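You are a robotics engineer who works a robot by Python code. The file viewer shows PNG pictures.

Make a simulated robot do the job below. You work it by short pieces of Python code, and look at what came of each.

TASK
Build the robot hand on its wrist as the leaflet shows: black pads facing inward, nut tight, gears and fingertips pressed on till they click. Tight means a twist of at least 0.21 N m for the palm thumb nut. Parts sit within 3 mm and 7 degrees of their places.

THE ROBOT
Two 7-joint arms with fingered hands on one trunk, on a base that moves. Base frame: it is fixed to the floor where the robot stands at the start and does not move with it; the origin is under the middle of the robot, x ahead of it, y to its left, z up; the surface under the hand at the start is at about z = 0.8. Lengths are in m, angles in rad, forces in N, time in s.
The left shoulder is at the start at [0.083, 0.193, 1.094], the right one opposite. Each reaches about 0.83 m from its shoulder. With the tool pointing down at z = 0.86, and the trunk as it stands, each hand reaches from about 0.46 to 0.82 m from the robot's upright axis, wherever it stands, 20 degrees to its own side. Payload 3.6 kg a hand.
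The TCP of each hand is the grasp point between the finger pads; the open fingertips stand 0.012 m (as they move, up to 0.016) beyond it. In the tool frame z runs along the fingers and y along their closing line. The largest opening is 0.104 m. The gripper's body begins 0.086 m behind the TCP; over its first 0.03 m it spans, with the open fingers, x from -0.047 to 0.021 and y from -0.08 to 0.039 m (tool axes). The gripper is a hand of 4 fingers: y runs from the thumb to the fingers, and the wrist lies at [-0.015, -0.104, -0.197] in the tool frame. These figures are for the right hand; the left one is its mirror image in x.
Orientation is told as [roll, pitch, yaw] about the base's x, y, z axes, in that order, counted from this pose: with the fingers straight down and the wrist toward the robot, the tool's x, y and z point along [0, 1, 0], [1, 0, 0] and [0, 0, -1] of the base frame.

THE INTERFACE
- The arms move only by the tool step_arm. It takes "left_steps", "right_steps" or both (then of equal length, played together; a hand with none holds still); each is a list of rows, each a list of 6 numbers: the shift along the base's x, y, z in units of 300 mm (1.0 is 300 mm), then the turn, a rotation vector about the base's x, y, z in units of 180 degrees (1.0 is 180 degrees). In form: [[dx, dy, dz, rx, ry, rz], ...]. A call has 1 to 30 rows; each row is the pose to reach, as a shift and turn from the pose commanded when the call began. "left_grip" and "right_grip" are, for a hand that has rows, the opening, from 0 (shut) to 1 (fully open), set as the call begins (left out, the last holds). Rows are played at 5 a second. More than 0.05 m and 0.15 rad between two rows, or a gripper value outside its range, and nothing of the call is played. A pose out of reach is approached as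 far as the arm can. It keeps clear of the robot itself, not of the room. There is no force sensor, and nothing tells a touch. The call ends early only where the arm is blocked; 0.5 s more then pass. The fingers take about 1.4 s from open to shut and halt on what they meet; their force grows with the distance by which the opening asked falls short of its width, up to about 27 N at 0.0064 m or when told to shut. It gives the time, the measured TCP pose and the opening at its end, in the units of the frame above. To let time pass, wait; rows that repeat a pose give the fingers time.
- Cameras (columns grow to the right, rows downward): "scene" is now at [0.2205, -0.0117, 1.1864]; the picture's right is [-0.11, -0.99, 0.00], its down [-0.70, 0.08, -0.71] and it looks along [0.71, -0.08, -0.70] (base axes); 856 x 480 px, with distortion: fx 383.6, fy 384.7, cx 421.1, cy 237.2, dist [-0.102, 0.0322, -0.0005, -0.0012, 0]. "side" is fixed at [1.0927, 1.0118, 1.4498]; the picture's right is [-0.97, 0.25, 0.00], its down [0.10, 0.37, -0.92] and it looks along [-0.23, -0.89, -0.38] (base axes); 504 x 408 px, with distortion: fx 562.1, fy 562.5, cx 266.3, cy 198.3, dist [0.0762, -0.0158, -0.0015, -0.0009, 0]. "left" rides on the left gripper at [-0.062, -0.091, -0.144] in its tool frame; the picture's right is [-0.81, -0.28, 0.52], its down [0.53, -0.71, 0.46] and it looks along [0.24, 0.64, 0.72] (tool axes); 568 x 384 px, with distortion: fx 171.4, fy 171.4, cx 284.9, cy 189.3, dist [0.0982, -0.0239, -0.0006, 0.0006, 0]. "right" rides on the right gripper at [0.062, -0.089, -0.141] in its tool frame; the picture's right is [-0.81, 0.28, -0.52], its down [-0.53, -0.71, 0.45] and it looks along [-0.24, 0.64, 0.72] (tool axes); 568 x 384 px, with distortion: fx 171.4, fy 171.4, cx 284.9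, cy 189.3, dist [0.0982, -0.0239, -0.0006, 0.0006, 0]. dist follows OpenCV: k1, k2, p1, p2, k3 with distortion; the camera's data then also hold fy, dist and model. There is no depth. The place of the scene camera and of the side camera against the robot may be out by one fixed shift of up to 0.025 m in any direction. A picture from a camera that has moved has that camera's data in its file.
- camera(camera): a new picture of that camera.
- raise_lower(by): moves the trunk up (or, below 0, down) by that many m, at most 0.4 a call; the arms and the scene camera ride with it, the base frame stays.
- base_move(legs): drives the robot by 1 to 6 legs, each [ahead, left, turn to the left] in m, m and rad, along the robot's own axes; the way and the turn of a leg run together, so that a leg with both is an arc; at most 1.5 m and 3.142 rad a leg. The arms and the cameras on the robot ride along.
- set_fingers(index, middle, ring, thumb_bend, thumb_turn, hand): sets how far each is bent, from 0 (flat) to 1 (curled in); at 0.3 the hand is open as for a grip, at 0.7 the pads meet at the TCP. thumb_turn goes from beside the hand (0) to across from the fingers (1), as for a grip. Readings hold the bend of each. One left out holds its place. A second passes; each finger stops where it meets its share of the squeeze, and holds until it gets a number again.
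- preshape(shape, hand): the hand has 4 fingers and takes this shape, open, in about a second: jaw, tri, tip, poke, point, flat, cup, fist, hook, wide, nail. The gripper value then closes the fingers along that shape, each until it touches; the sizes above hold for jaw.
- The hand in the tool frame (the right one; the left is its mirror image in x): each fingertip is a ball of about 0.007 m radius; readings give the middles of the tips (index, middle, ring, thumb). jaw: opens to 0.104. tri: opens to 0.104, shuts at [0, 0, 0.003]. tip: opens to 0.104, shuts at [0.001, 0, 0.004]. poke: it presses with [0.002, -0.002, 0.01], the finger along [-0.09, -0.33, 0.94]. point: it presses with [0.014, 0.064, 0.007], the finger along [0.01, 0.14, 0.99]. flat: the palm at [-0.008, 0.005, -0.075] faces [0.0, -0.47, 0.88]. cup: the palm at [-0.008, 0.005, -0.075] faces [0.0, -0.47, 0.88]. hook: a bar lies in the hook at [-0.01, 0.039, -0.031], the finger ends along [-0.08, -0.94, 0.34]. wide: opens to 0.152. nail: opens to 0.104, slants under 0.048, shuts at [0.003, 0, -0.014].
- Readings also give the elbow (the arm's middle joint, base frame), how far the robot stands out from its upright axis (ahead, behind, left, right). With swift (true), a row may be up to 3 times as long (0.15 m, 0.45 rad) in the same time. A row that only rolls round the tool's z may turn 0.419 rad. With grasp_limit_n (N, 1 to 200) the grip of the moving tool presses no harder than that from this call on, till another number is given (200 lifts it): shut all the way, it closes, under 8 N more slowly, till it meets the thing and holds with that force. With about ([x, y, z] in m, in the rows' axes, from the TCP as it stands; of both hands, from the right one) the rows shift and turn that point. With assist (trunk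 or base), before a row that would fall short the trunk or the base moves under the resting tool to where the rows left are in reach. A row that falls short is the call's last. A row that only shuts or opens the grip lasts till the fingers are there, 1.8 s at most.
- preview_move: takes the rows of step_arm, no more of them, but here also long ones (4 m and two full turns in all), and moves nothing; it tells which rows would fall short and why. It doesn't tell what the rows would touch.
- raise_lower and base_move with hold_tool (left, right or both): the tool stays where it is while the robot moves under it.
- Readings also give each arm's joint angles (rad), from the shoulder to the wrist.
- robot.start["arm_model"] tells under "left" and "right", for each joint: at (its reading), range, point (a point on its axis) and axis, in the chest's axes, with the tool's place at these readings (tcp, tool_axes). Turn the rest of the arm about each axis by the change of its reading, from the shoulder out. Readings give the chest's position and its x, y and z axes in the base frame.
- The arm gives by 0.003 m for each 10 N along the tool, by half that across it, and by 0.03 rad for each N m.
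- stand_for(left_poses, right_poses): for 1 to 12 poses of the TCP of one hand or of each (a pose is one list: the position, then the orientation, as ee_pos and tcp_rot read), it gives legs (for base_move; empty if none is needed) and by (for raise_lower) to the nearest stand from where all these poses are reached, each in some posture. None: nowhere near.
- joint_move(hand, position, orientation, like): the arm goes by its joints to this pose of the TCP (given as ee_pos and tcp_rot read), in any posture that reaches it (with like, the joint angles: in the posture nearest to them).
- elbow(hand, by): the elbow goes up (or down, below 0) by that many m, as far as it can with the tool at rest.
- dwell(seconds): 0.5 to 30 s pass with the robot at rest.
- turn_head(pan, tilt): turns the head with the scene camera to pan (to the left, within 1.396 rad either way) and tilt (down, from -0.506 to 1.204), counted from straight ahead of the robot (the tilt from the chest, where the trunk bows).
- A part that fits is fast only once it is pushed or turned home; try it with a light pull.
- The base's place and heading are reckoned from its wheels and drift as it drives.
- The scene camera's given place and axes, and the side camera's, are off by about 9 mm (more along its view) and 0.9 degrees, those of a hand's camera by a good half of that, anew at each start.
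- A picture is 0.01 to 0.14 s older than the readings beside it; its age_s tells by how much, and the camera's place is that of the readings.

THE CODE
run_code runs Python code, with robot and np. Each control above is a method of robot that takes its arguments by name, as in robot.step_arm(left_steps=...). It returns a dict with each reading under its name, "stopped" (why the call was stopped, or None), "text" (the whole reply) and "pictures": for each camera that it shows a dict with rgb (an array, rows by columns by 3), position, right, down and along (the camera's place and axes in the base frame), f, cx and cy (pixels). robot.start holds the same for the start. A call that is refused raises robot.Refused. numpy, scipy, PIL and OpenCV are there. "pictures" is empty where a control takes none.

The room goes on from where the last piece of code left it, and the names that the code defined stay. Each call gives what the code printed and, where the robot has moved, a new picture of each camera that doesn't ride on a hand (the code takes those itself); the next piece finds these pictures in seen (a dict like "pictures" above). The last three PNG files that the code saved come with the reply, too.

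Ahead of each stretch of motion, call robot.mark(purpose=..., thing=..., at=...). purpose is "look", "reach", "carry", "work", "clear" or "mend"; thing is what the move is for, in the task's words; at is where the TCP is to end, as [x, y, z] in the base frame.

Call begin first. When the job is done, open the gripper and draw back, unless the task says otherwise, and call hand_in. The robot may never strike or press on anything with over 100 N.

Request:
begin()

```text
The code runs in /workdir/runs/start0.
t: 0.0
left_ee_pos: [0.5114, 0.1795, 1.1529]
left_tcp_rot: [0.0, -0.001, 0.0]
left_grip_width: 0.1037
left_shape: jaw
left_bend: [0.3, 0.3, 0.3, 0.3, 0.97]
left_fingertips: [[-0.0062, 0.0584, 0.0038], [0.0108, 0.0596, 0.0042], [0.0282, 0.0609, 0.0002], [-0.0001, -0.0582, 0.0018]]
left_joint angles: [2.276, 0.726, -0.834, 1.833, 1.271, -2.011, 0.897]
left_elbow: [0.3267, 0.3843, 1.1484]
right_ee_pos: [0.5515, -0.2047, 1.1557]
right_tcp_rot: [0.002, -0.002, 0.002]
right_grip_width: 0.1036
right_shape: jaw
right_bend: [0.3, 0.3, 0.3, 0.3, 0.97]
right_fingertips: [[0.0065, 0.0579, 0.004], [-0.0108, 0.059, 0.0038], [-0.0277, 0.0596, 0.0001], [0.0008, -0.0594, 0.0019]]
right_joint angles: [2.278, 0.714, -0.85, 1.656, -1.948, 1.941, -2.414]
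right_elbow: [0.3264, -0.3796, 1.1475]
trunk travel left (down, up): [-0.325, 0.211]
robot x, y, heading: [0.0026, 0.0005, -0.0]
stands out: [0.629, 0.279, 0.462, 0.46]
chest position: [0.0667, -0.0004, 1.1057]
chest axes: [[0.8388, 0.0, -0.5444], [0.0, 1.0, 0.0], [0.5444, 0.0, 0.8388]]
head pan, tilt: [-0.108, 0.778]
at 0 s; pictures: scene, side
```

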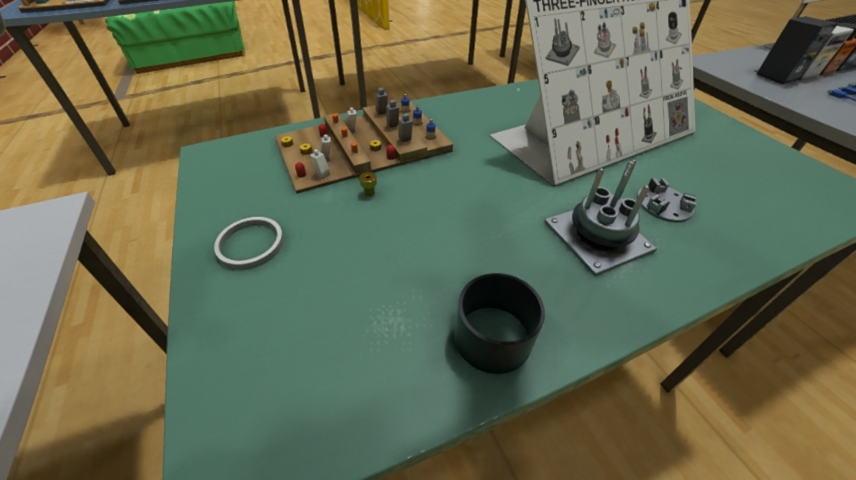

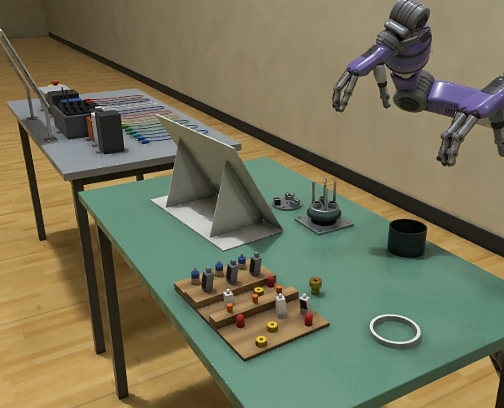

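```python
import cv2, json
from PIL import Image
print(robot.start.keys())
print(robot.start['arm_model'])
pics={}
for c in ['scene','side','left','right']:
    r=robot.camera(camera=c)
    p=r['pictures'][c]
    pics[c]=p
    print(c,{k:v for k,v in p.items() if k!='rgb'})
def save(img,name,scale=1,crop=None):
    im=Image.fromarray(np.asarray(img).astype(np.uint8))
    if crop: im=im.crop(crop)
    if scale!=1: im=im.resize((int(im.width*scale),int(im.height*scale)),Image.LANCZOS)
    im.save(name)
save(pics['scene']['rgb'],'a.png',5,(490,0,720,200))
save(pics['left']['rgb'],'b.png',2)
save(pics['right']['rgb'],'c.png',2)
```

```text
dict_keys(['stopped', 'text', 't', 'left_ee_pos', 'left_tcp_rot', 'left_grip_width', 'left_shape', 'left_bend', 'left_fingertips', 'left_joint angles', 'left_elbow', 'right_ee_pos', 'right_tcp_rot', 'right_grip_width', 'right_shape', 'right_bend', 'right_fingertips', 'right_joint angles', 'right_elbow', 'trunk travel left (down, up)', 'robot x, y, heading', 'stands out', 'chest position', 'chest axes', 'head pan, tilt', 'pictures', 'arm_model'])
{'left': {'at': [2.27678, 0.72571, -0.83497, 1.83242, 1.27043, -2.0101, 0.8971], 'range': [[-1.15192, 2.96706], [-0.40143, 2.56563], [-2.56563, 2.56563], [0.03491, 2.51327], [-2.86234, 2.86234], [-2.00713, 2.00713], [-3.00197, 3.00197]], 'point': [[0.02, 0.1246, 0.0], [0.02, 0.1926, 0.0], [0.0733, 0.2547, 0.0454], [0.1958, 0.3835, 0.1756], [0.1924, 0.3328, 0.2579], [0.152, 0.1943, 0.3903], [0.2037, 0.1943, 0.3714]], 'axis': [[0.0, -1.0, 0.0], [-0.6488, 0.0, 0.761], [-0.5692, -0.6637, -0.4853], [0.8199, -0.5021, -0.2751], [0.2062, 0.7073, -0.6761], [-0.2676, -0.6239, -0.7343], [-0.9396, 0.0, 0.3424]], 'slides': [False, False, False, False, False, False, False], 'tcp': [0.347, 0.1793, 0.2817], 'tool_axes':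 [[0.0, 1.0, 0.0], [0.8389, 0.0, 0.5443], [0.5443, 0.0, -0.8389]]}, 'right': {'at': [2.27678, 0.71471, -0.84928, 1.65562, -1.94849, 1.94098, -2.41344], 'range': [[-1.15192, 2.96706], [-0.40143, 2.56563], [-2.56563, 2.56563], [0.03491, 2.51327], [-2.86234, 2.86234], [-2.00713, 2.00713], [-3.00197, 3.00197]], 'point': [[0.02, -0.1246, 0.0], [0.02, -0.1926, 0.0], [0.0738, -0.254, 0.0459], [0.1978, -0.3806, 0.1769], [0.2049, -0.341, 0.2648], [0.1847, -0.2195, 0.417], [0.2365, -0.2195, 0.3983]], 'axis': [[0.0, -1.0, 0.0], [0.6488, 0.0, -0.761], [0.5748, -0.6554, 0.49], [-0.8165, -0.4989, 0.2905], [-0.1027, 0.6206, 0.7774], [-0.2269, 0.7463, -0.6257], [0.94, -0.0002, -0.3411]], 'slides': [False, False, False, False, False, False, False], 'tcp': [0.3799, -0.2045, 0.3087], 'tool_axes': [[0.0001, 1.0, -0.0002], [0.8382, 0.0, 0.5454], [0.5454, -0.0003, -0.8382]]}}
scene {'position': array([ 0.2205, -0.0117,  1.1864]), 'right': array([-0.1076, -0.9942,  0.    ]), 'down': array([-0.6985,  0.0756, -0.7116]), 'along': array([ 0.7075, -0.0766, -0.7026]), 'f': 383.6, 'cx': 421.1, 'cy': 237.2, 'fy': 384.7, 'dist': array([-0.102 ,  0.0322, -0.0005, -0.0012,  0.    ]), 'model': 'radial', 'age_s': 0.031}
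side {'position': array([1.0927, 1.0118, 1.4498]), 'right': array([-0.9673,  0.2536,  0.    ]), 'down': array([ 0.0968,  0.3693, -0.9243]), 'along': array([-0.2344, -0.8941, -0.3817]), 'f': 562.1, 'cx': 266.3, 'cy': 198.3, 'fy': 562.5, 'dist': array([ 0.0762, -0.0158, -0.0015, -0.0009,  0.    ]), 'model': 'radial', 'age_s': 0.044}
left {'position': array([0.4191, 0.1167, 1.2961]), 'right': array([-0.2742, -0.8106, -0.5175]), 'down': array([-0.714 ,  0.532 , -0.4551]), 'along': array([ 0.6442,  0.2447, -0.7246]), 'f': 171.4, 'cx': 284.9, 'cy': 189.3, 'fy': 171.4, 'dist': array([ 0.0982, -0.0239, -0.0006,  0.0006,  0.    ]), 'model': 'radial', 'age_s': 0.029}
right {'position': array([ 0.4626, -0.1419,  1.2976]), 'right': array([ 0.2741, -0.8103,  0.518 ]), 'down': array([-0.7136, -0.5324, -0.4554]), 'along': array([ 0.6447, -0.2448, -0.7241]), 'f': 171.4, 'cx': 284.9, 'cy': 189.3, 'fy': 171.4, 'dist': array([ 0.0982, -0.0239, -0.0006,  0.0006,  0.    ]), 'model': 'radial', 'age_s': 0.042}
at 0 s; pictures: a.png, b.png, c.png
```

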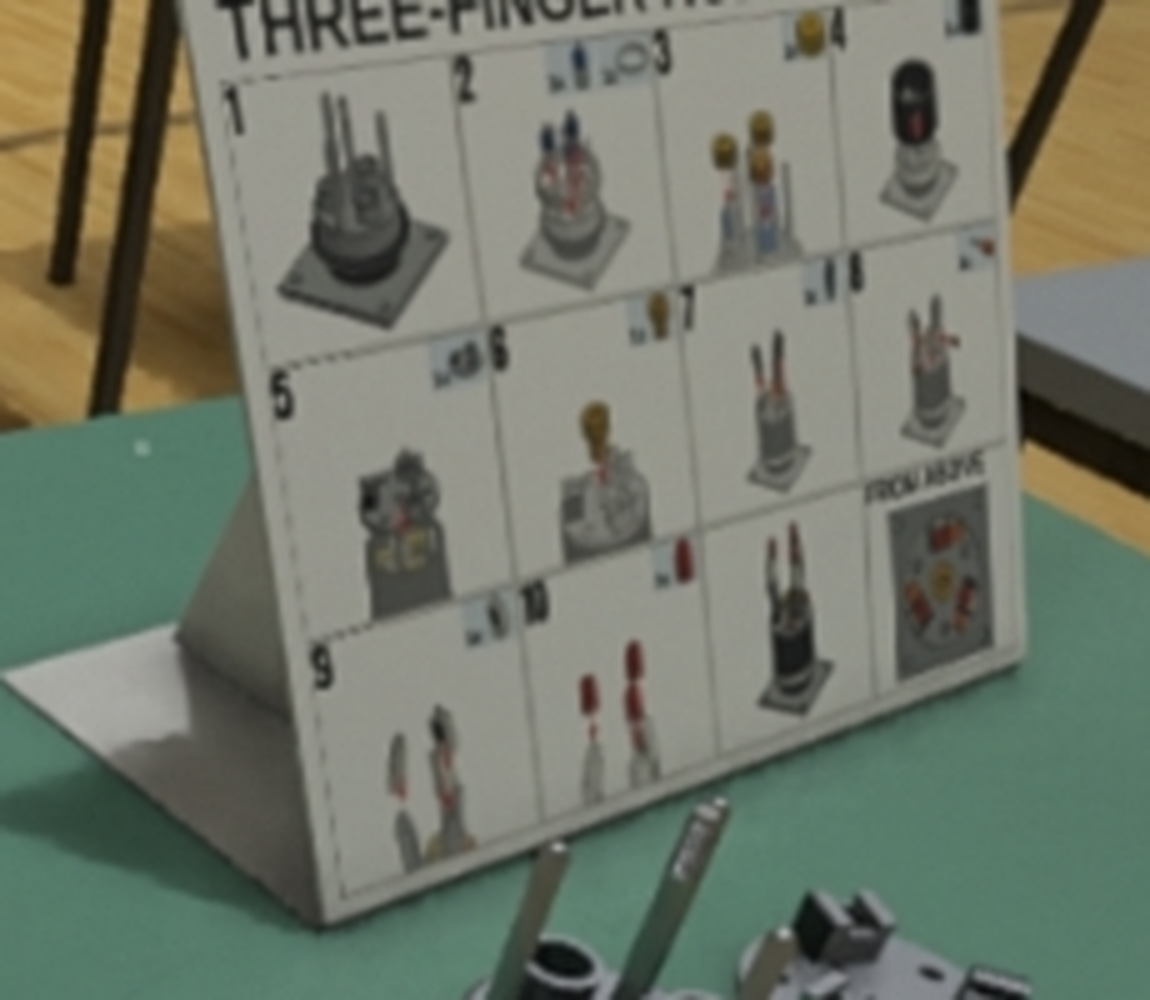

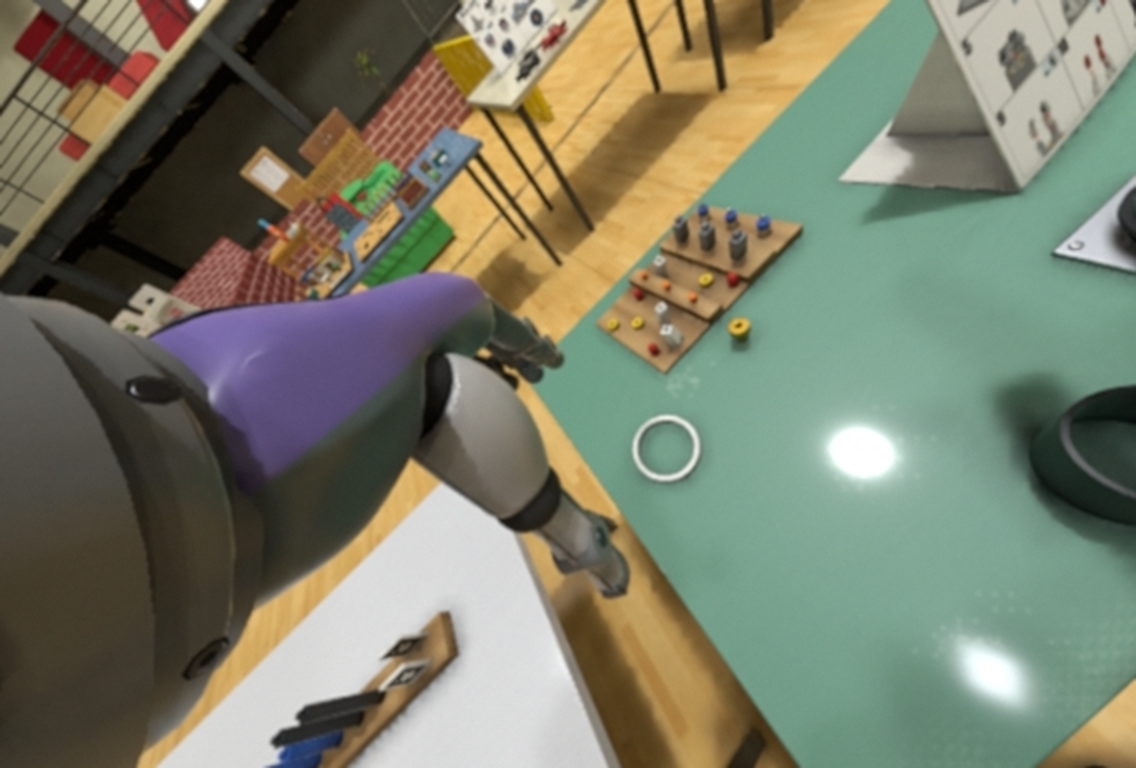

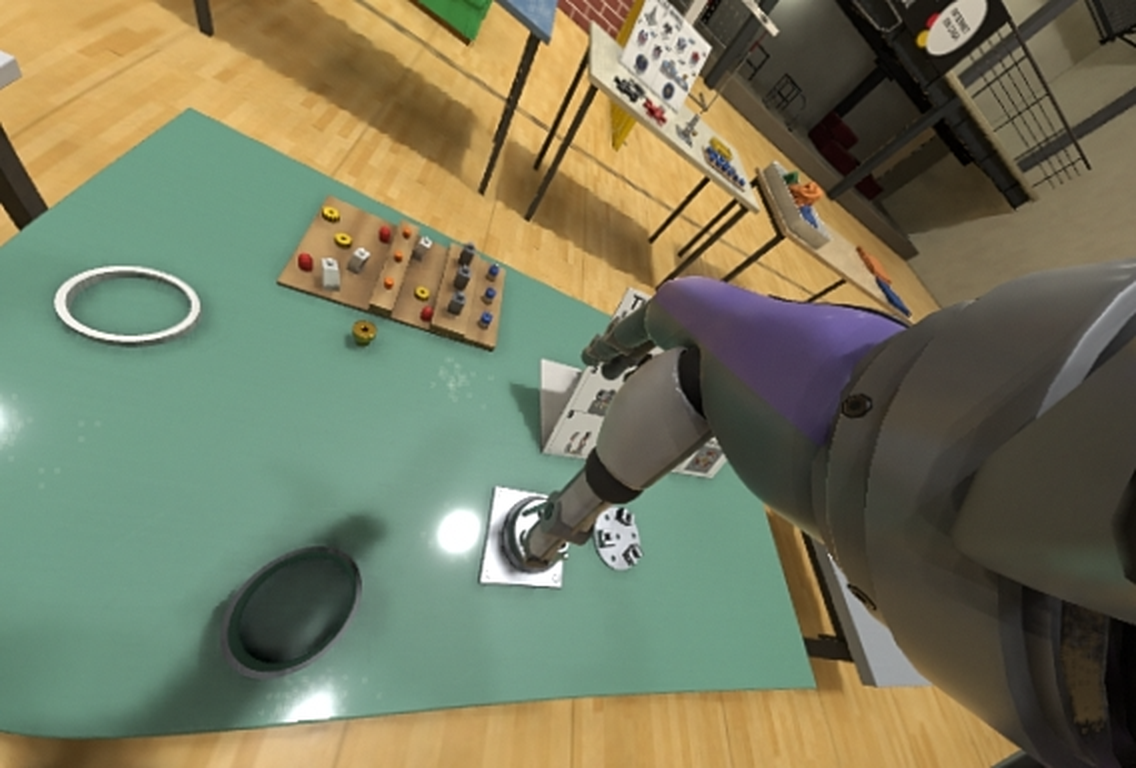

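```python
def Kd(p):
    K=np.array([[p['f'],0,p['cx']],[0,p.get('fy',p['f']),p['cy']],[0,0,1.]])
    return K,np.asarray(p['dist'],float)
def Rcam(p):
    R=np.array([p['right'],p['down'],p['along']],float)
    u,s,vt=np.linalg.svd(R); return u@vt
def ray(p,uv):
    K,d=Kd(p)
    x=cv2.undistortPointsIter(np.array(uv,float).reshape(-1,1,2),K,d,None,None,(3,50,1e-9)).reshape(-1,2)
    v=np.c_[x,np.ones(len(x))]@Rcam(p)
    v/=np.linalg.norm(v,axis=1)[:,None]
    return v if np.ndim(uv)>1 else v[0]
def proj(p,X):
    K,d=Kd(p); X=np.asarray(X,float)
    Xc=(X.reshape(-1,3)-p['position'])@Rcam(p).T
    uv,_=cv2.projectPoints(Xc,np.zeros(3),np.zeros(3),K,d)
    uv=uv.reshape(-1,2)
    return uv if X.ndim>1 else uv[0]
def onz(p,uv,z):
    v=ray(p,uv); o=np.asarray(p['position'])
    if v.ndim==1: return o+v*(z-o[2])/v[2]
    return o+v*((z-o[2])/v[:,2])[:,None]
def tri(obs):
    A=np.zeros((3,3));b=np.zeros(3)
    for p,uv in obs:
        v=ray(p,uv);M=np.eye(3)-np.outer(v,v);A+=M;b+=M@p['position']
    X=np.linalg.solve(A,b)
    return X,[np.round(proj(p,X)-uv,1) for p,uv in obs]
def avgcam(c,n=6):
    acc=None
    for i in range(n):
        p=robot.camera(camera=c)['pictures'][c]
        acc=p['rgb'].astype(float) if acc is None else acc+p['rgb']
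    p=dict(p);p['rgb']=(acc/n).round().astype(np.uint8);return p
def zoom(p,name,box,scale,grid=0,pts=None,gamma=1):
    img=p['rgb'] if isinstance(p,dict) else p
    x0,y0,x1,y1=box
    # pixel centre u maps to (u-x0+0.5)*scale-0.5
    im=Image.fromarray(img).crop(box).resize((int((x1-x0)*scale),int((y1-y0)*scale)),Image.BICUBIC)
    a=np.array(im)
    if gamma!=1: a=(255*(a/255.)**gamma).astype(np.uint8)
    a=np.ascontiguousarray(a)
    if grid:
        for x in range((x0//grid+1)*grid,x1,grid):
            X=int((x-x0+.5)*scale); cv2.line(a,(X,0),(X,8),(255,255,0),1); cv2.putText(a,str(x),(X-12,20),0,0.4,(255,255,0),1)
        for y in range((y0//grid+1)*grid,y1,grid):
            Y=int((y-y0+.5)*scale); cv2.line(a,(0,Y),(8,Y),(255,255,0),1); cv2.putText(a,str(y),(10,Y+4),0,0.4,(255,255,0),1)
    if pts is not None:
        for q in np.asarray(pts).reshape(-1,2):
            cv2.circle(a,(int(round((q[0]-x0+.5)*scale-.5)),int(round((q[1]-y0+.5)*scale-.5))),1,(255,0,255),-1)
    if name: Image.fromarray(a).save(name)
    return a
S0=avgcam('scene');D0=avgcam('side');L0=avgcam('left');R0=avgcam('right')
zoom(S0,'a.png',(265,75,465,210),6,10)
zoom(S0,'b.png',(535,150,715,285),7,10)
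zoom(D0,'c.png',(160,160,440,380),4.5,10)
print(robot.camera(camera='side')['t'])
```

```text
Traceback (most recent call last):
  File "code2", line 58, in <module>
    print(robot.camera(camera='side')['t'])
          ~~~~~~~~~~~~~~~~~~~~~~~~~~~^^^^^
KeyError: 't'
at 0 s; pictures: a.png, b.png, c.png
```

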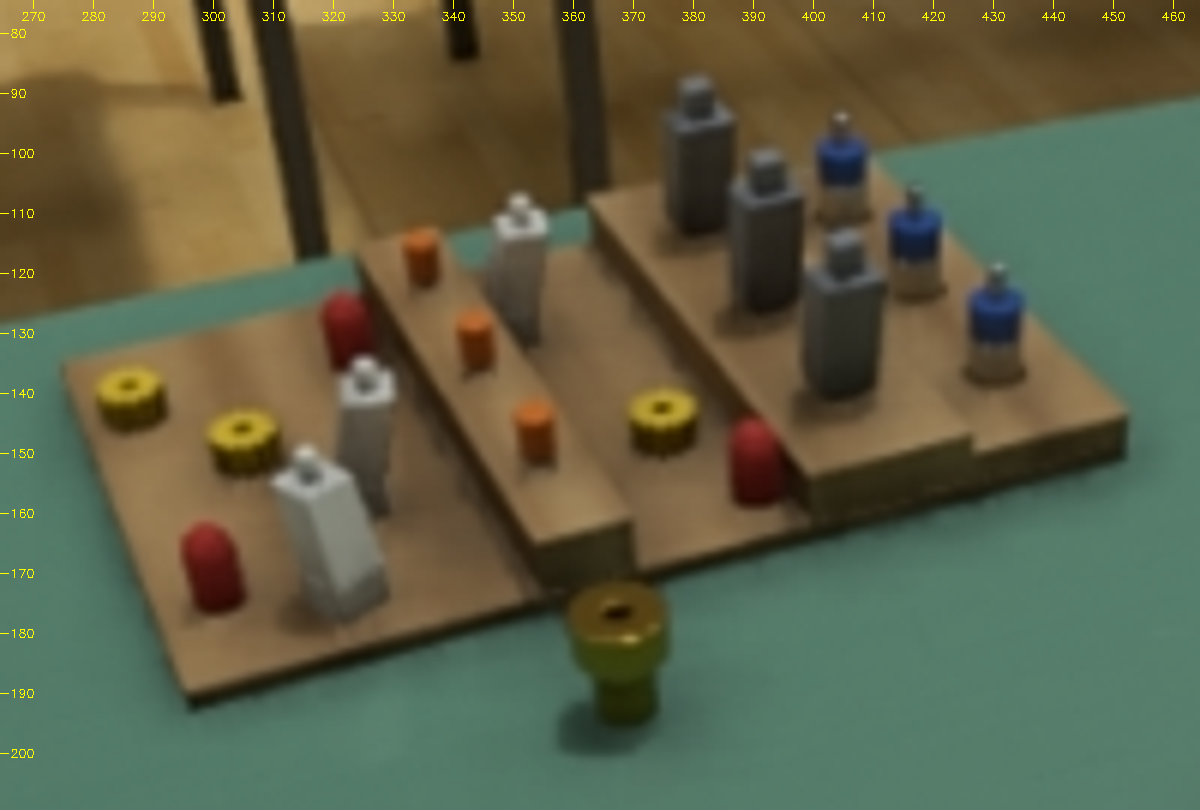

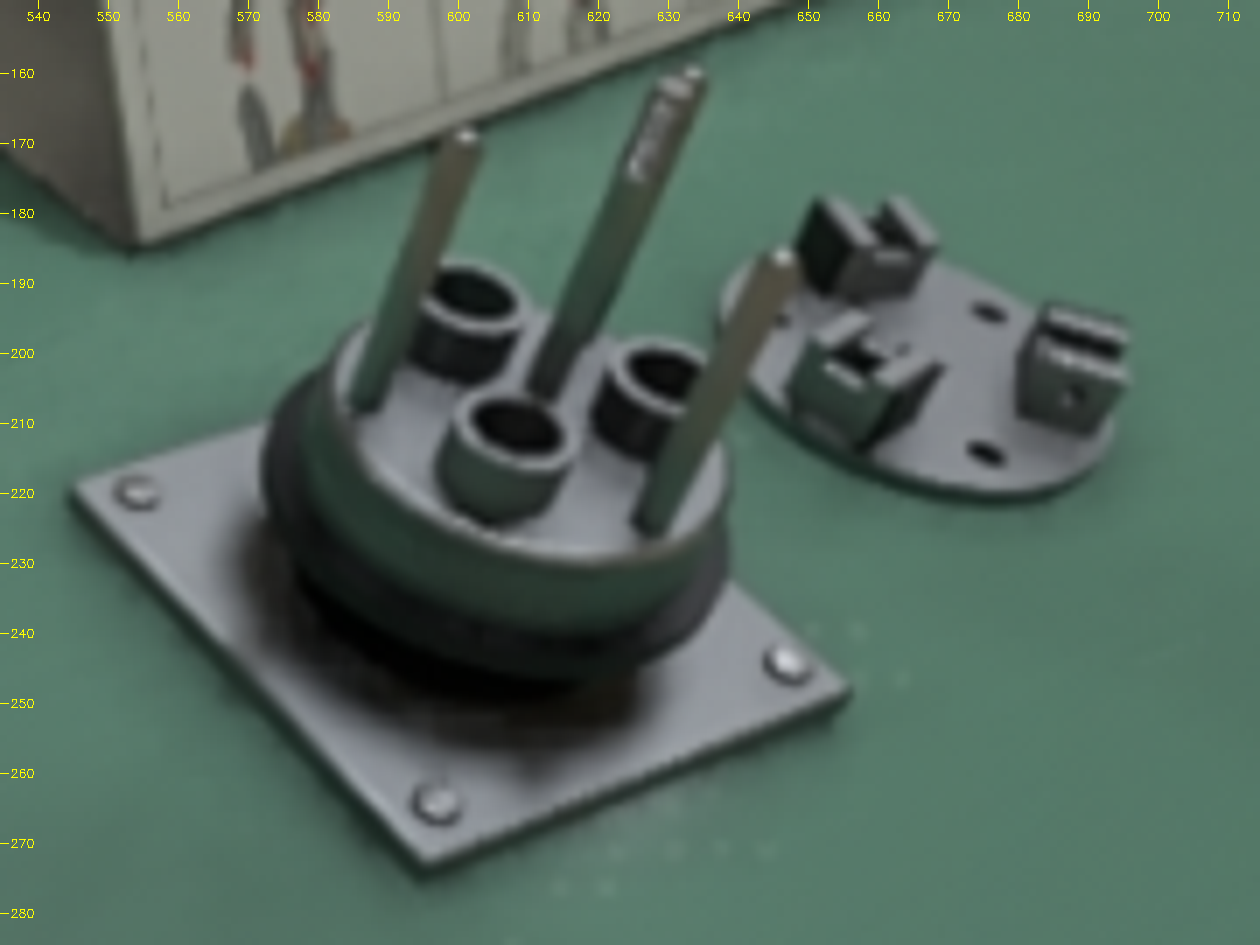

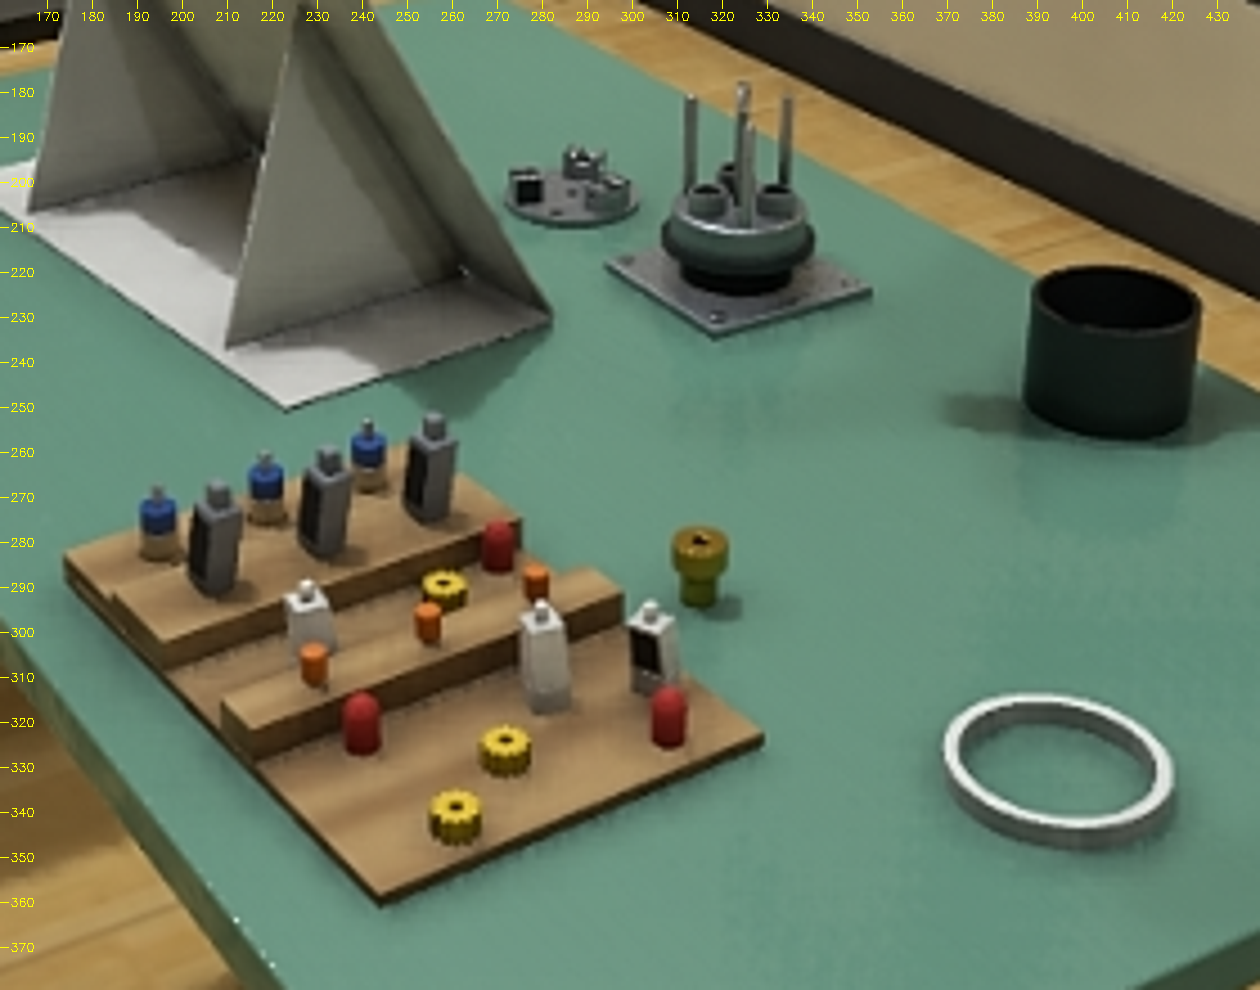

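```python
zoom(R0,'a.png',(130,85,265,185),9,10)
zoom(L0,'b.png',(290,95,410,195),9,10)
zoom(R0,'c.png',(230,220,340,305),10,10)
print(robot.camera(camera='side').keys())
```

```text
dict_keys(['stopped', 'text', 'taken', 'pictures'])
at 0 s; pictures: a.png, b.png, c.png
```

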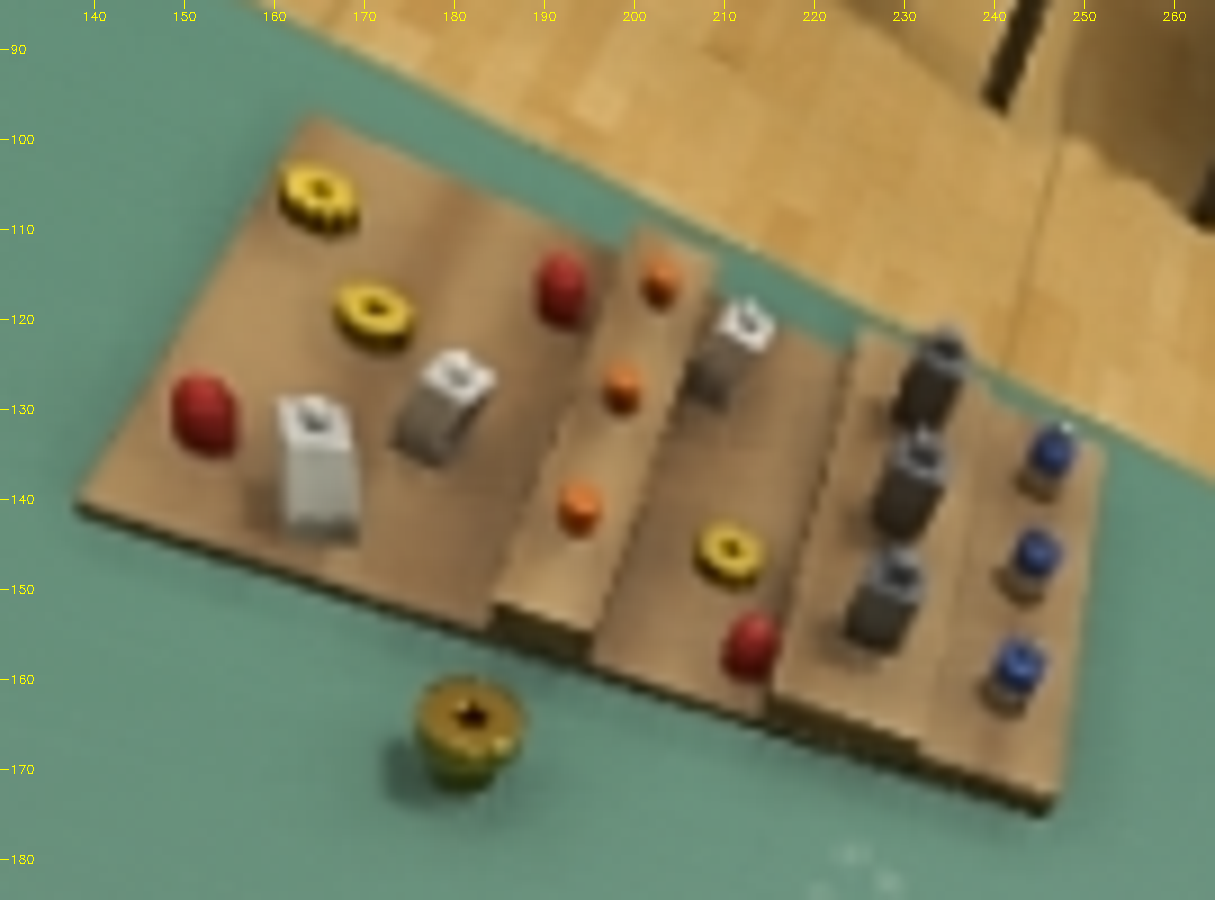

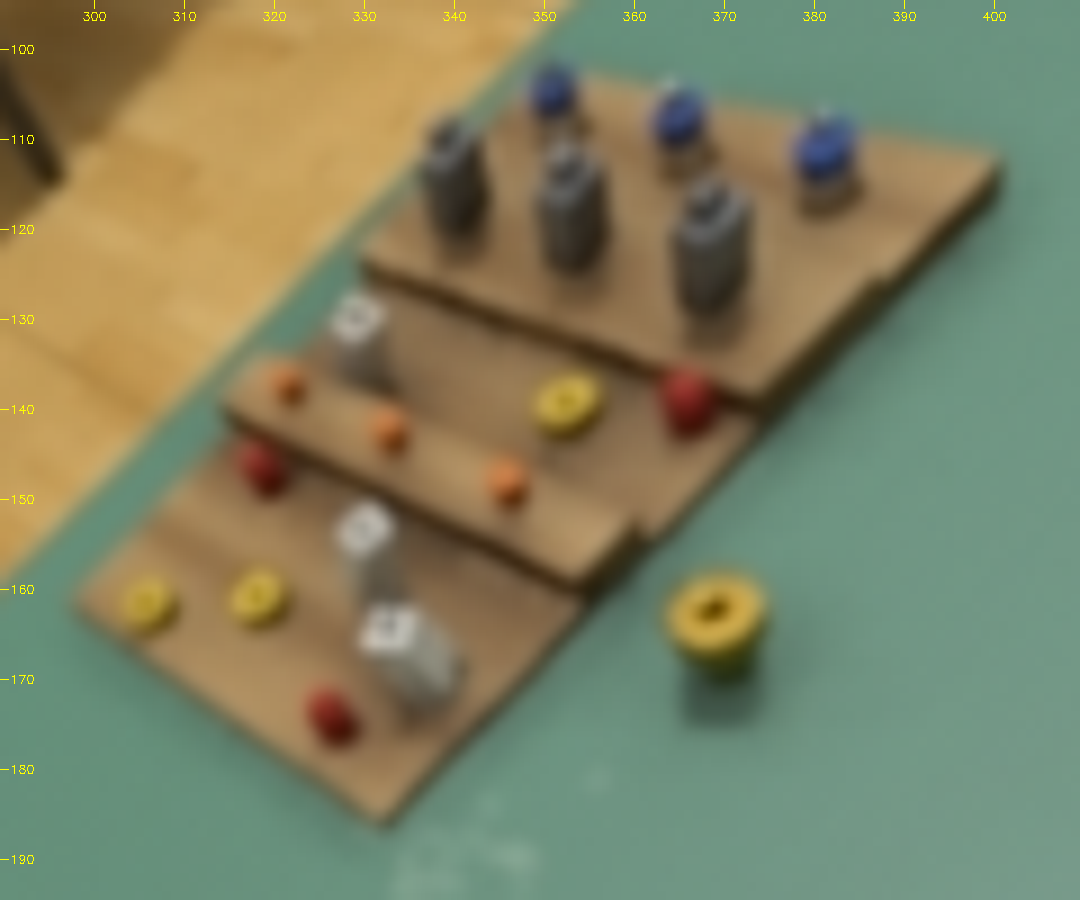

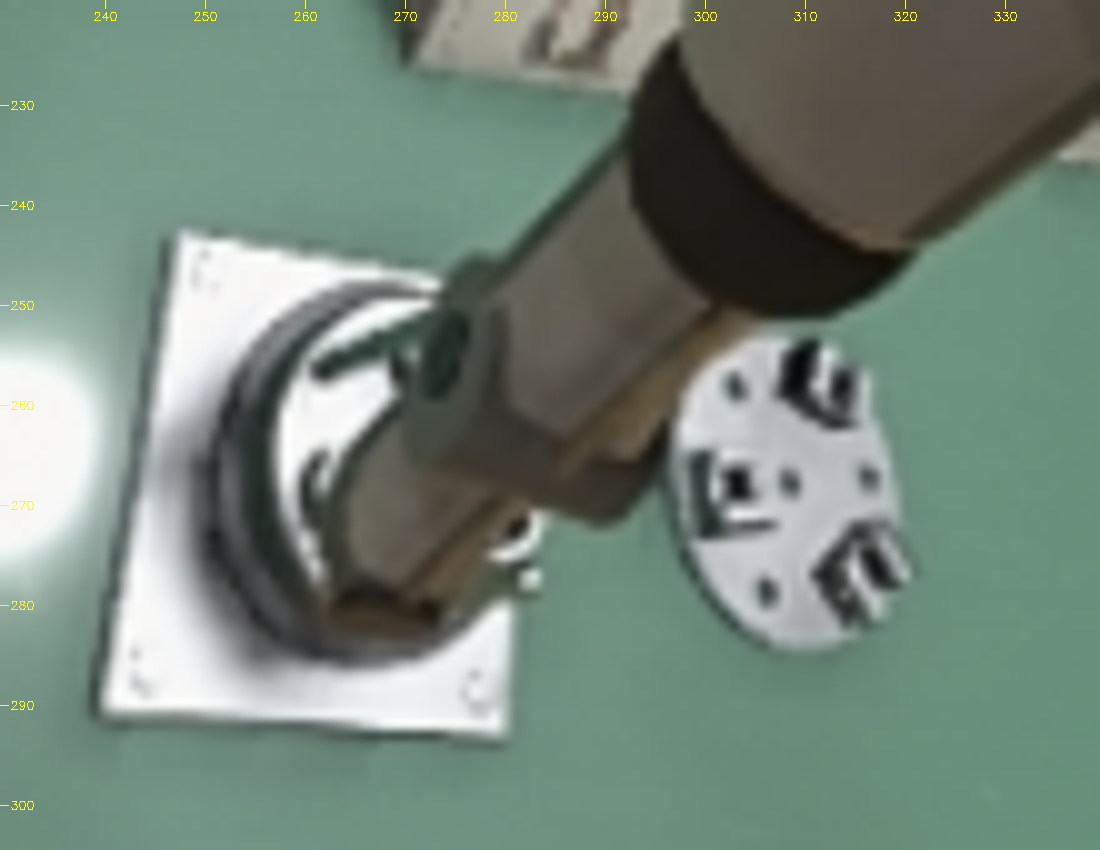

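```python
def zz(box,scale):
    return lambda X,Y: np.array([box[0]+(X+.5)/scale-.5, box[1]+(Y+.5)/scale-.5])
s=zz((265,75),6); sb=zz((535,150),7); d=zz((160,160),4.5); r=zz((130,85),9); l=zz((290,95),9); rb=zz((230,220),10)
obs0={
'nut':[(S0,s(618,612)),(D0,d(700,541)),(R0,r(472,716)),(L0,l(715,609))],
'gearA':[(S0,s(128,385)),(D0,d(456,803)),(R0,r(319,189)),(L0,l(148,603))],
'gearB':[(S0,s(242,428)),(D0,d(505,739)),(R0,r(374,309)),(L0,l(258,596))],
'gearC':[(S0,s(662,408)),(D0,d(445,580)),(R0,r(731,549)),(L0,l(566,401))],
'trayNL':[(S0,s(190,695)),(D0,d(764,735)),(R0,r(78,505)),(L0,l(385,822))],
'trayFL':[(S0,s(62,366)),(D0,d(382,896)),(R0,r(314,115)),(L0,l(72,600))],
'trayNR':[(S0,s(1127,414)),(R0,r(1055,795)),(L0,l(1002,157))],
'm1':[(S0,s(997,270)),(D0,d(368,424))],
'm2':[(S0,s(915,192)),(D0,d(266,456))],
'm3':[(S0,s(841,118)),(D0,d(157,490))],
'plateL':[(S0,sb(70,487)),(D0,d(716,331)),(R0,rb(180,232))],
'plateN':[(S0,sb(425,862)),(D0,d(872,288)),(R0,rb(103,710))],
'plateR':[(S0,sb(851,686)),(R0,rb(505,735))],
'rodL':[(S0,sb(466,135)),(D0,d(751,124))],
'rodN':[(S0,sb(782,256)),(D0,d(787,98))],
'rodF':[(S0,sb(695,72)),(D0,d(691,97))],
'stud':[(S0,sb(675,80)),(D0,d(744,86))],
'leafNL':[(S0,sb(135,247)),(D0,d(552,319)),(R0,rb(412,66))],
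}
for k,o in obs0.items():
    X,e=tri(o);print(k,X.round(4),[list(x) for x in e])
print('shell',onz(S0,[497,335],0.8),'ring',onz(S0,[249,243],0.8),'palm',onz(S0,[666,200],0.8))
print('table',onz(S0,[[181,147],[163,479],[380,470],[855,243],[690,85]],0.8))
```

```text
nut [0.7344 0.0107 0.8293] [[np.float64(5.1), np.float64(-3.9)], [np.float64(-6.0), np.float64(-3.2)], [np.float64(-5.5), np.float64(2.1)], [np.float64(-2.1), np.float64(3.6)]]
gearA [0.8931 0.1653 0.8182] [[np.float64(5.2), np.float64(-3.5)], [np.float64(-6.3), np.float64(-3.7)], [np.float64(-4.9), np.float64(0.5)], [np.float64(-0.9), np.float64(3.1)]]
gearB [0.8618 0.126  0.8175] [[np.float64(5.2), np.float64(-3.3)], [np.float64(-6.2), np.float64(-3.7)], [np.float64(-4.9), np.float64(0.7)], [np.float64(-1.0), np.float64(3.1)]]
gearC [ 0.8553 -0.0037  0.8197] [[np.float64(5.0), np.float64(-3.7)], [np.float64(-5.2), np.float64(-3.9)], [np.float64(-4.0), np.float64(1.5)], [np.float64(-1.7), np.float64(3.7)]]
trayNL [0.7475 0.1321 0.8017] [[np.float64(4.9), np.float64(-3.5)], [np.float64(-7.0), np.float64(-2.8)], [np.float64(-6.5), np.float64(1.4)], [np.float64(-1.3), np.float64(3.0)]]
trayFL [0.9331 0.1958 0.8051] [[np.float64(5.3), np.float64(-3.5)], [np.float64(-7.5), np.float64(-4.7)], [np.float64(-5.2), np.float64(0.3)], [np.float64(-0.7), np.float64(3.4)]]
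trayNR [ 0.8484 -0.1505  0.8158] [[np.float64(6.1), np.float64(-5.3)], [np.float64(-1.2), np.float64(1.6)], [np.float64(-4.3), np.float64(3.3)]]
m1 [ 0.8612 -0.0979  0.848 ] [[np.float64(-0.5), np.float64(1.1)], [np.float64(-0.4), np.float64(-0.8)]]
m2 [ 0.9167 -0.0784  0.848 ] [[np.float64(-0.5), np.float64(1.0)], [np.float64(-0.4), np.float64(-0.9)]]
m3 [ 0.9732 -0.0586  0.8485] [[np.float64(-0.6), np.float64(1.2)], [np.float64(-0.5), np.float64(-1.1)]]
plateL [ 0.6321 -0.2497  0.8024] [[np.float64(2.3), np.float64(-3.1)], [np.float64(-4.8), np.float64(-1.5)], [np.float64(-5.8), np.float64(3.5)]]
plateN [ 0.5216 -0.2835  0.8005] [[np.float64(2.3), np.float64(-3.0)], [np.float64(-5.2), np.float64(-1.0)], [np.float64(-6.9), np.float64(5.5)]]
plateR [ 0.5776 -0.4219  0.7691] [[np.float64(0.9), np.float64(0.1)], [np.float64(-0.3), np.float64(-0.4)]]
rodL [ 0.5909 -0.2808  0.9139] [[np.float64(-0.6), np.float64(1.0)], [np.float64(-0.2), np.float64(-0.5)]]
rodN [ 0.5525 -0.323   0.9118] [[np.float64(-1.1), np.float64(1.7)], [np.float64(-0.3), np.float64(-0.8)]]
rodF [ 0.6084 -0.337   0.9124] [[np.float64(-0.9), np.float64(1.3)], [np.float64(-0.2), np.float64(-0.7)]]
stud [ 0.5844 -0.3132  0.9268] [[np.float64(-1.4), np.float64(2.1)], [np.float64(-0.4), np.float64(-1.0)]]
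leafNL [ 0.7166 -0.2976  0.8002] [[np.float64(2.5), np.float64(-2.6)], [np.float64(-4.2), np.float64(-2.1)], [np.float64(-4.8), np.float64(2.4)]]
shell [ 0.44141261 -0.12349294  0.8       ] ring [0.62436325 0.1934881  0.8       ] palm [ 0.65286927 -0.46899219  0.8       ]
table [[ 0.91299901  0.39195401  0.8       ]
 [ 0.3229827   0.21396112  0.8       ]
 [ 0.31477676  0.01551456  0.8       ]
 [ 0.52445933 -0.71680606  0.8       ]
 [ 1.10156856 -0.8249624   0.8       ]]
at 0 s; pictures: none, as the robot has not moved
```

```python
import time
from scipy.spatial.transform import Rotation as Rot
from scipy.optimize import least_squares
np.set_printoptions(suppress=True,precision=4,linewidth=160,legacy='1.25')
RD=np.array([[0,1,0],[1,0,0],[0,0,-1.]]).T  # columns: tool x,y,z in base
def rpy2R(rpy): return Rot.from_euler('xyz',rpy).as_matrix()@RD
def R2rpy(R): return Rot.from_matrix(R@RD.T).as_euler('xyz')
AM=robot.start['arm_model']
def fk(hand,q,full=False):
    m=AM[hand];R=np.eye(3);t=np.zeros(3);ax=[];pt=[]
    for i in range(7):
        a=np.array(m['axis'][i]);a=a/np.linalg.norm(a);p=np.array(m['point'][i])
        ax.append(R@a);pt.append(R@p+t)
        Ri=Rot.from_rotvec(a*(q[i]-m['at'][i])).as_matrix()
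        t=R@(p-Ri@p)+t;R=R@Ri
    P=R@np.array(m['tcp'])+t;T=R@np.array(m['tool_axes']).T
    return (P,T,np.array(ax),np.array(pt)) if full else (P,T)
st=robot.start
CH0=(np.array(st['chest position']),np.array(st['chest axes']).T)
for h in ['left','right']:
    P,T,ax,pt=fk(h,st[h+'_joint angles'],True);print(CH0[1]@P+CH0[0],R2rpy(CH0[1]@T));print(pt@CH0[1].T+CH0[0])
poses=[[0.973,-0.058,0.85,0,0,0],[0.585,-0.313,0.92,0,0,0]]
print(robot.stand_for(right_poses=poses)['text'])
poses=[[0.973,-0.058,0.85,0,0,0.5],[0.585,-0.313,0.92,0,0,0.5],[0.893,0.165,0.82,0,0,0.8],[0.65,-0.47,0.82,0,0,0.5]]
print(robot.stand_for(right_poses=poses)['text'])
print(robot.start['text'])
```

```text
[0.5109 0.179  1.1529] [ 0.0001  0.0009 -0.0002]
[[0.0835 0.1242 1.0948]
 [0.0835 0.1922 1.0948]
 [0.1529 0.2543 1.1038]
 [0.3265 0.3832 1.1462]
 [0.3684 0.3325 1.2171]
 [0.4066 0.1941 1.3503]
 [0.4396 0.1941 1.3062]]
[ 0.5533 -0.2045  1.1582] [-0.0013 -0.0018  0.0017]
[[ 0.0835 -0.125   1.0948]
 [ 0.0835 -0.193   1.0948]
 [ 0.1536 -0.2543  1.1041]
 [ 0.329  -0.3808  1.1467]
 [ 0.3827 -0.3411  1.2166]
 [ 0.4484 -0.2194  1.3552]
 [ 0.4817 -0.2194  1.3113]]
legs: [[0.225, -0.15, 0.0], [0.0, 0.0, 1.571]]
by: 0.0
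legs: [[0.225, -0.15, 0.0], [0.0, 0.0, 1.047]]
by: -0.1
t: 0.0
left_ee_pos: [0.5114, 0.1795, 1.1529]
left_tcp_rot: [0.0, -0.001, 0.0]
left_grip_width: 0.1037
left_shape: jaw
left_bend: [0.3, 0.3, 0.3, 0.3, 0.97]
left_fingertips: [[-0.0062, 0.0584, 0.0038], [0.0108, 0.0596, 0.0042], [0.0282, 0.0609, 0.0002], [-0.0001, -0.0582, 0.0018]]
left_joint angles: [2.276, 0.726, -0.834, 1.833, 1.271, -2.011, 0.897]
left_elbow: [0.3267, 0.3843, 1.1484]
right_ee_pos: [0.5515, -0.2047, 1.1557]
right_tcp_rot: [0.002, -0.002, 0.002]
right_grip_width: 0.1036
right_shape: jaw
right_bend: [0.3, 0.3, 0.3, 0.3, 0.97]
right_fingertips: [[0.0065, 0.0579, 0.004], [-0.0108, 0.059, 0.0038], [-0.0277, 0.0596, 0.0001], [0.0008, -0.0594, 0.0019]]
right_joint angles: [2.278, 0.714, -0.85, 1.656, -1.948, 1.941, -2.414]
right_elbow: [0.3264, -0.3796, 1.1475]
trunk travel left (down, up): [-0.325, 0.211]
robot x, y, heading: [0.0026, 0.0005, -0.0]
stands out: [0.629, 0.279, 0.462, 0.46]
chest position: [0.0667, -0.0004, 1.1057]
chest axes: [[0.8388, 0.0, -0.5444], [0.0, 1.0, 0.0], [0.5444, 0.0, 0.8388]]
head pan, tilt: [-0.108, 0.778]
at 0 s; pictures: scene, side
```

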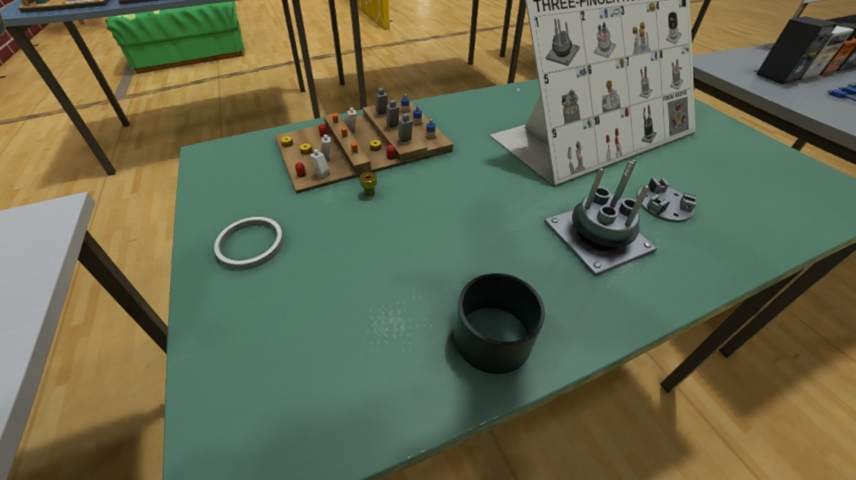

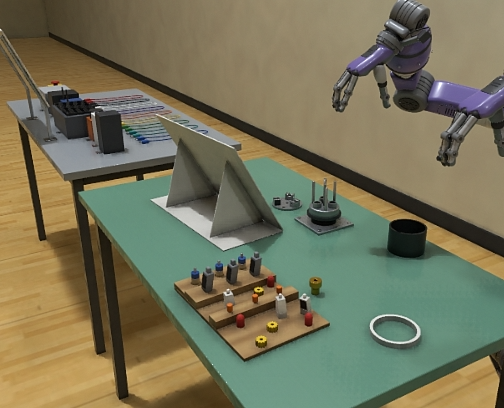

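```python
_M={}
for h in ['left','right']:
    m=AM[h];a=np.array(m['axis']);a/=np.linalg.norm(a,axis=1)[:,None]
    Ks=np.array([[[0,-v[2],v[1]],[v[2],0,-v[0]],[-v[1],v[0],0]] for v in a])
    T=np.array(m['tool_axes']).T;u_,s_,vt=np.linalg.svd(T)
    _M[h]=dict(a=a,K=Ks,K2=Ks@Ks,p=np.array(m['point']),at=np.array(m['at']),tcp=np.array(m['tcp']),T=u_@vt,lo=np.array(m['range'])[:,0],hi=np.array(m['range'])[:,1])
def fkb(h,Q):
    m=_M[h];N=len(Q);R=np.tile(np.eye(3),(N,1,1));t=np.zeros((N,3));ax=np.zeros((N,7,3));pt=np.zeros((N,7,3))
    for i in range(7):
        ax[:,i]=R@m['a'][i];pt[:,i]=R@m['p'][i]+t
        th=(Q[:,i]-m['at'][i])[:,None,None]
        Ri=np.eye(3)+np.sin(th)*m['K'][i]+(1-np.cos(th))*m['K2'][i]
        t=np.einsum('nij,nj->ni',R,m['p'][i]-Ri@m['p'][i])+t;R=R@Ri
    return R@m['tcp']+t,R@m['T'],ax,pt
def ikb(h,P,T,Q0,it=60,marg=0.03):
    m=_M[h];Q=Q0.copy();lo=m['lo']+marg;hi=m['hi']-marg;Q=np.clip(Q,lo,hi)
    for k in range(it):
        p,t,ax,pt=fkb(h,Q)
        e=np.c_[P-p,0.25*Rot.from_matrix(T@t.transpose(0,2,1)).as_rotvec()]
        J=np.concatenate([np.cross(ax,p[:,None]-pt),0.25*ax],2).transpose(0,2,1)
        for rep in range(2):
            dq=np.einsum('nji,nj->ni',J,np.linalg.solve(J@J.transpose(0,2,1)+2e-4*np.eye(6),e[...,None])[...,0])
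            blk=((Q<=lo+1e-6)&(dq<0))|((Q>=hi-1e-6)&(dq>0))
            if rep==0: J=J*(~blk)[:,None,:]
        sc=np.minimum(1,0.4/(np.abs(dq).max(1)+1e-9))[:,None]
        Q=np.clip(Q+dq*sc,lo,hi)
    p,t,ax,pt=fkb(h,Q)
    e=np.c_[P-p,0.25*Rot.from_matrix(T@t.transpose(0,2,1)).as_rotvec()]
    return Q,np.linalg.norm(e,axis=1),pt
def Rz(a): return Rot.from_euler('z',a).as_matrix()
def chest_at(x,y,hd,dz=0): return (Rz(hd)@CH0[0]+[x,y,dz],Rz(hd)@CH0[1])
qR0=np.array(st['right_joint angles']);qL0=np.array(st['left_joint angles'])
def reach(h,ch,Ps,Ts,q0=None):
    Ps=np.asarray(Ps,float);Ts=np.asarray(Ts)
    P=(Ps-ch[0])@ch[1];T=ch[1].T@Ts
    q0=(qR0 if h=='right' else qL0) if q0 is None else q0
    Q,e,pt=ikb(h,P,T,np.tile(q0,(len(P),1)))
    return Q,e,pt@ch[1].T+ch[0]
targets={'m3':[0.973,-0.058,0.84],'m1':[0.861,-0.098,0.84],'gearA':[0.893,0.165,0.82],'nut':[0.734,0.01,0.83],'ring':[0.62,0.19,0.81],'shell':[0.44,-0.12,0.85],'palm':[0.65,-0.47,0.82],'w.9':[0.585,-0.313,0.89],'w1.0':[0.585,-0.313,1.0]}
yaws=np.arange(-90,211,15)
def show(h,ch):
    for k,P in targets.items():
        Q,e,pt=reach(h,ch,[P]*len(yaws),[rpy2R([0,0,np.radians(y)]) for y in yaws])
        ok=yaws[e<1e-3]
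        print('  ',k,(ok.min(),ok.max(),len(ok)) if len(ok) else None,end=';')
    print()
for (x,y,hd) in [(0,0,0),(0.2,-0.1,0),(0.2,-0.1,0.3),(0.2,-0.1,0.6),(0.22,-0.2,0.3),(0.22,-0.2,0.6),(0.25,-0.3,0.6),(0.22,-0.15,1.0)]:
    print(x,y,hd);show('right',chest_at(x,y,hd))
```

```text
0 0 0
   m3 None;   m1 None;   gearA None;   nut (-15, 15, 3);   ring (0, 45, 4);   shell (-90, 210, 12);   palm (-90, -15, 6);   w.9 (-90, 210, 9);   w1.0 (-90, 15, 8);
0.2 -0.1 0
   m3 None;   m1 (-60, 30, 7);   gearA None;   nut (-60, 60, 9);   ring (30, 75, 4);   shell (-90, 210, 6);   palm (-90, 210, 15);   w.9 (-90, 210, 4);   w1.0 (-90, 210, 7);
0.2 -0.1 0.3
   m3 (-30, 30, 5);   m1 (-90, 45, 10);   gearA (15, 30, 2);   nut (-90, 210, 12);   ring (-30, 90, 9);   shell (-90, 210, 3);   palm (-90, 210, 19);   w.9 (60, 210, 4);   w1.0 None;
0.2 -0.1 0.6
   m3 (-60, 30, 7);   m1 (-90, 210, 11);   gearA (-30, 45, 6);   nut (-90, 210, 13);   ring (-90, 90, 13);   shell None;   palm (-90, 210, 19);   w.9 (150, 210, 5);   w1.0 (165, 210, 4);
0.22 -0.2 0.3
   m3 (-15, 30, 4);   m1 (-75, 45, 9);   gearA None;   nut (-75, 75, 11);   ring (30, 75, 4);   shell (-90, 210, 7);   palm (-90, 210, 14);   w.9 (-90, 210, 2);   w1.0 (-90, 210, 3);
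0.22 -0.2 0.6
   m3 (-45, 45, 7);   m1 (-90, 60, 11);   gearA (15, 45, 3);   nut (-90, 75, 12);   ring (-30, 90, 9);   shell (-90, -45, 4);   palm (-90, 210, 13);   w.9 None;   w1.0 None;
0.25 -0.3 0.6
   m3 (-30, 45, 6);   m1 (-90, 60, 11);   gearA None;   nut (-75, 75, 11);   ring (30, 90, 5);   shell (-90, 180, 12);   palm (60, 195, 6);   w.9 None;   w1.0 (-90, -75, 2);
0.22 -0.15 1.0
   m3 (-90, 105, 12);   m1 (-90, 210, 18);   gearA (-60, 60, 9);   nut (-90, 210, 17);   ring (-90, 105, 14);   shell None;   palm (-90, 210, 9);   w.9 (150, 165, 2);   w1.0 (180, 210, 3);
at 0 s; pictures: none, as the robot has not moved
```

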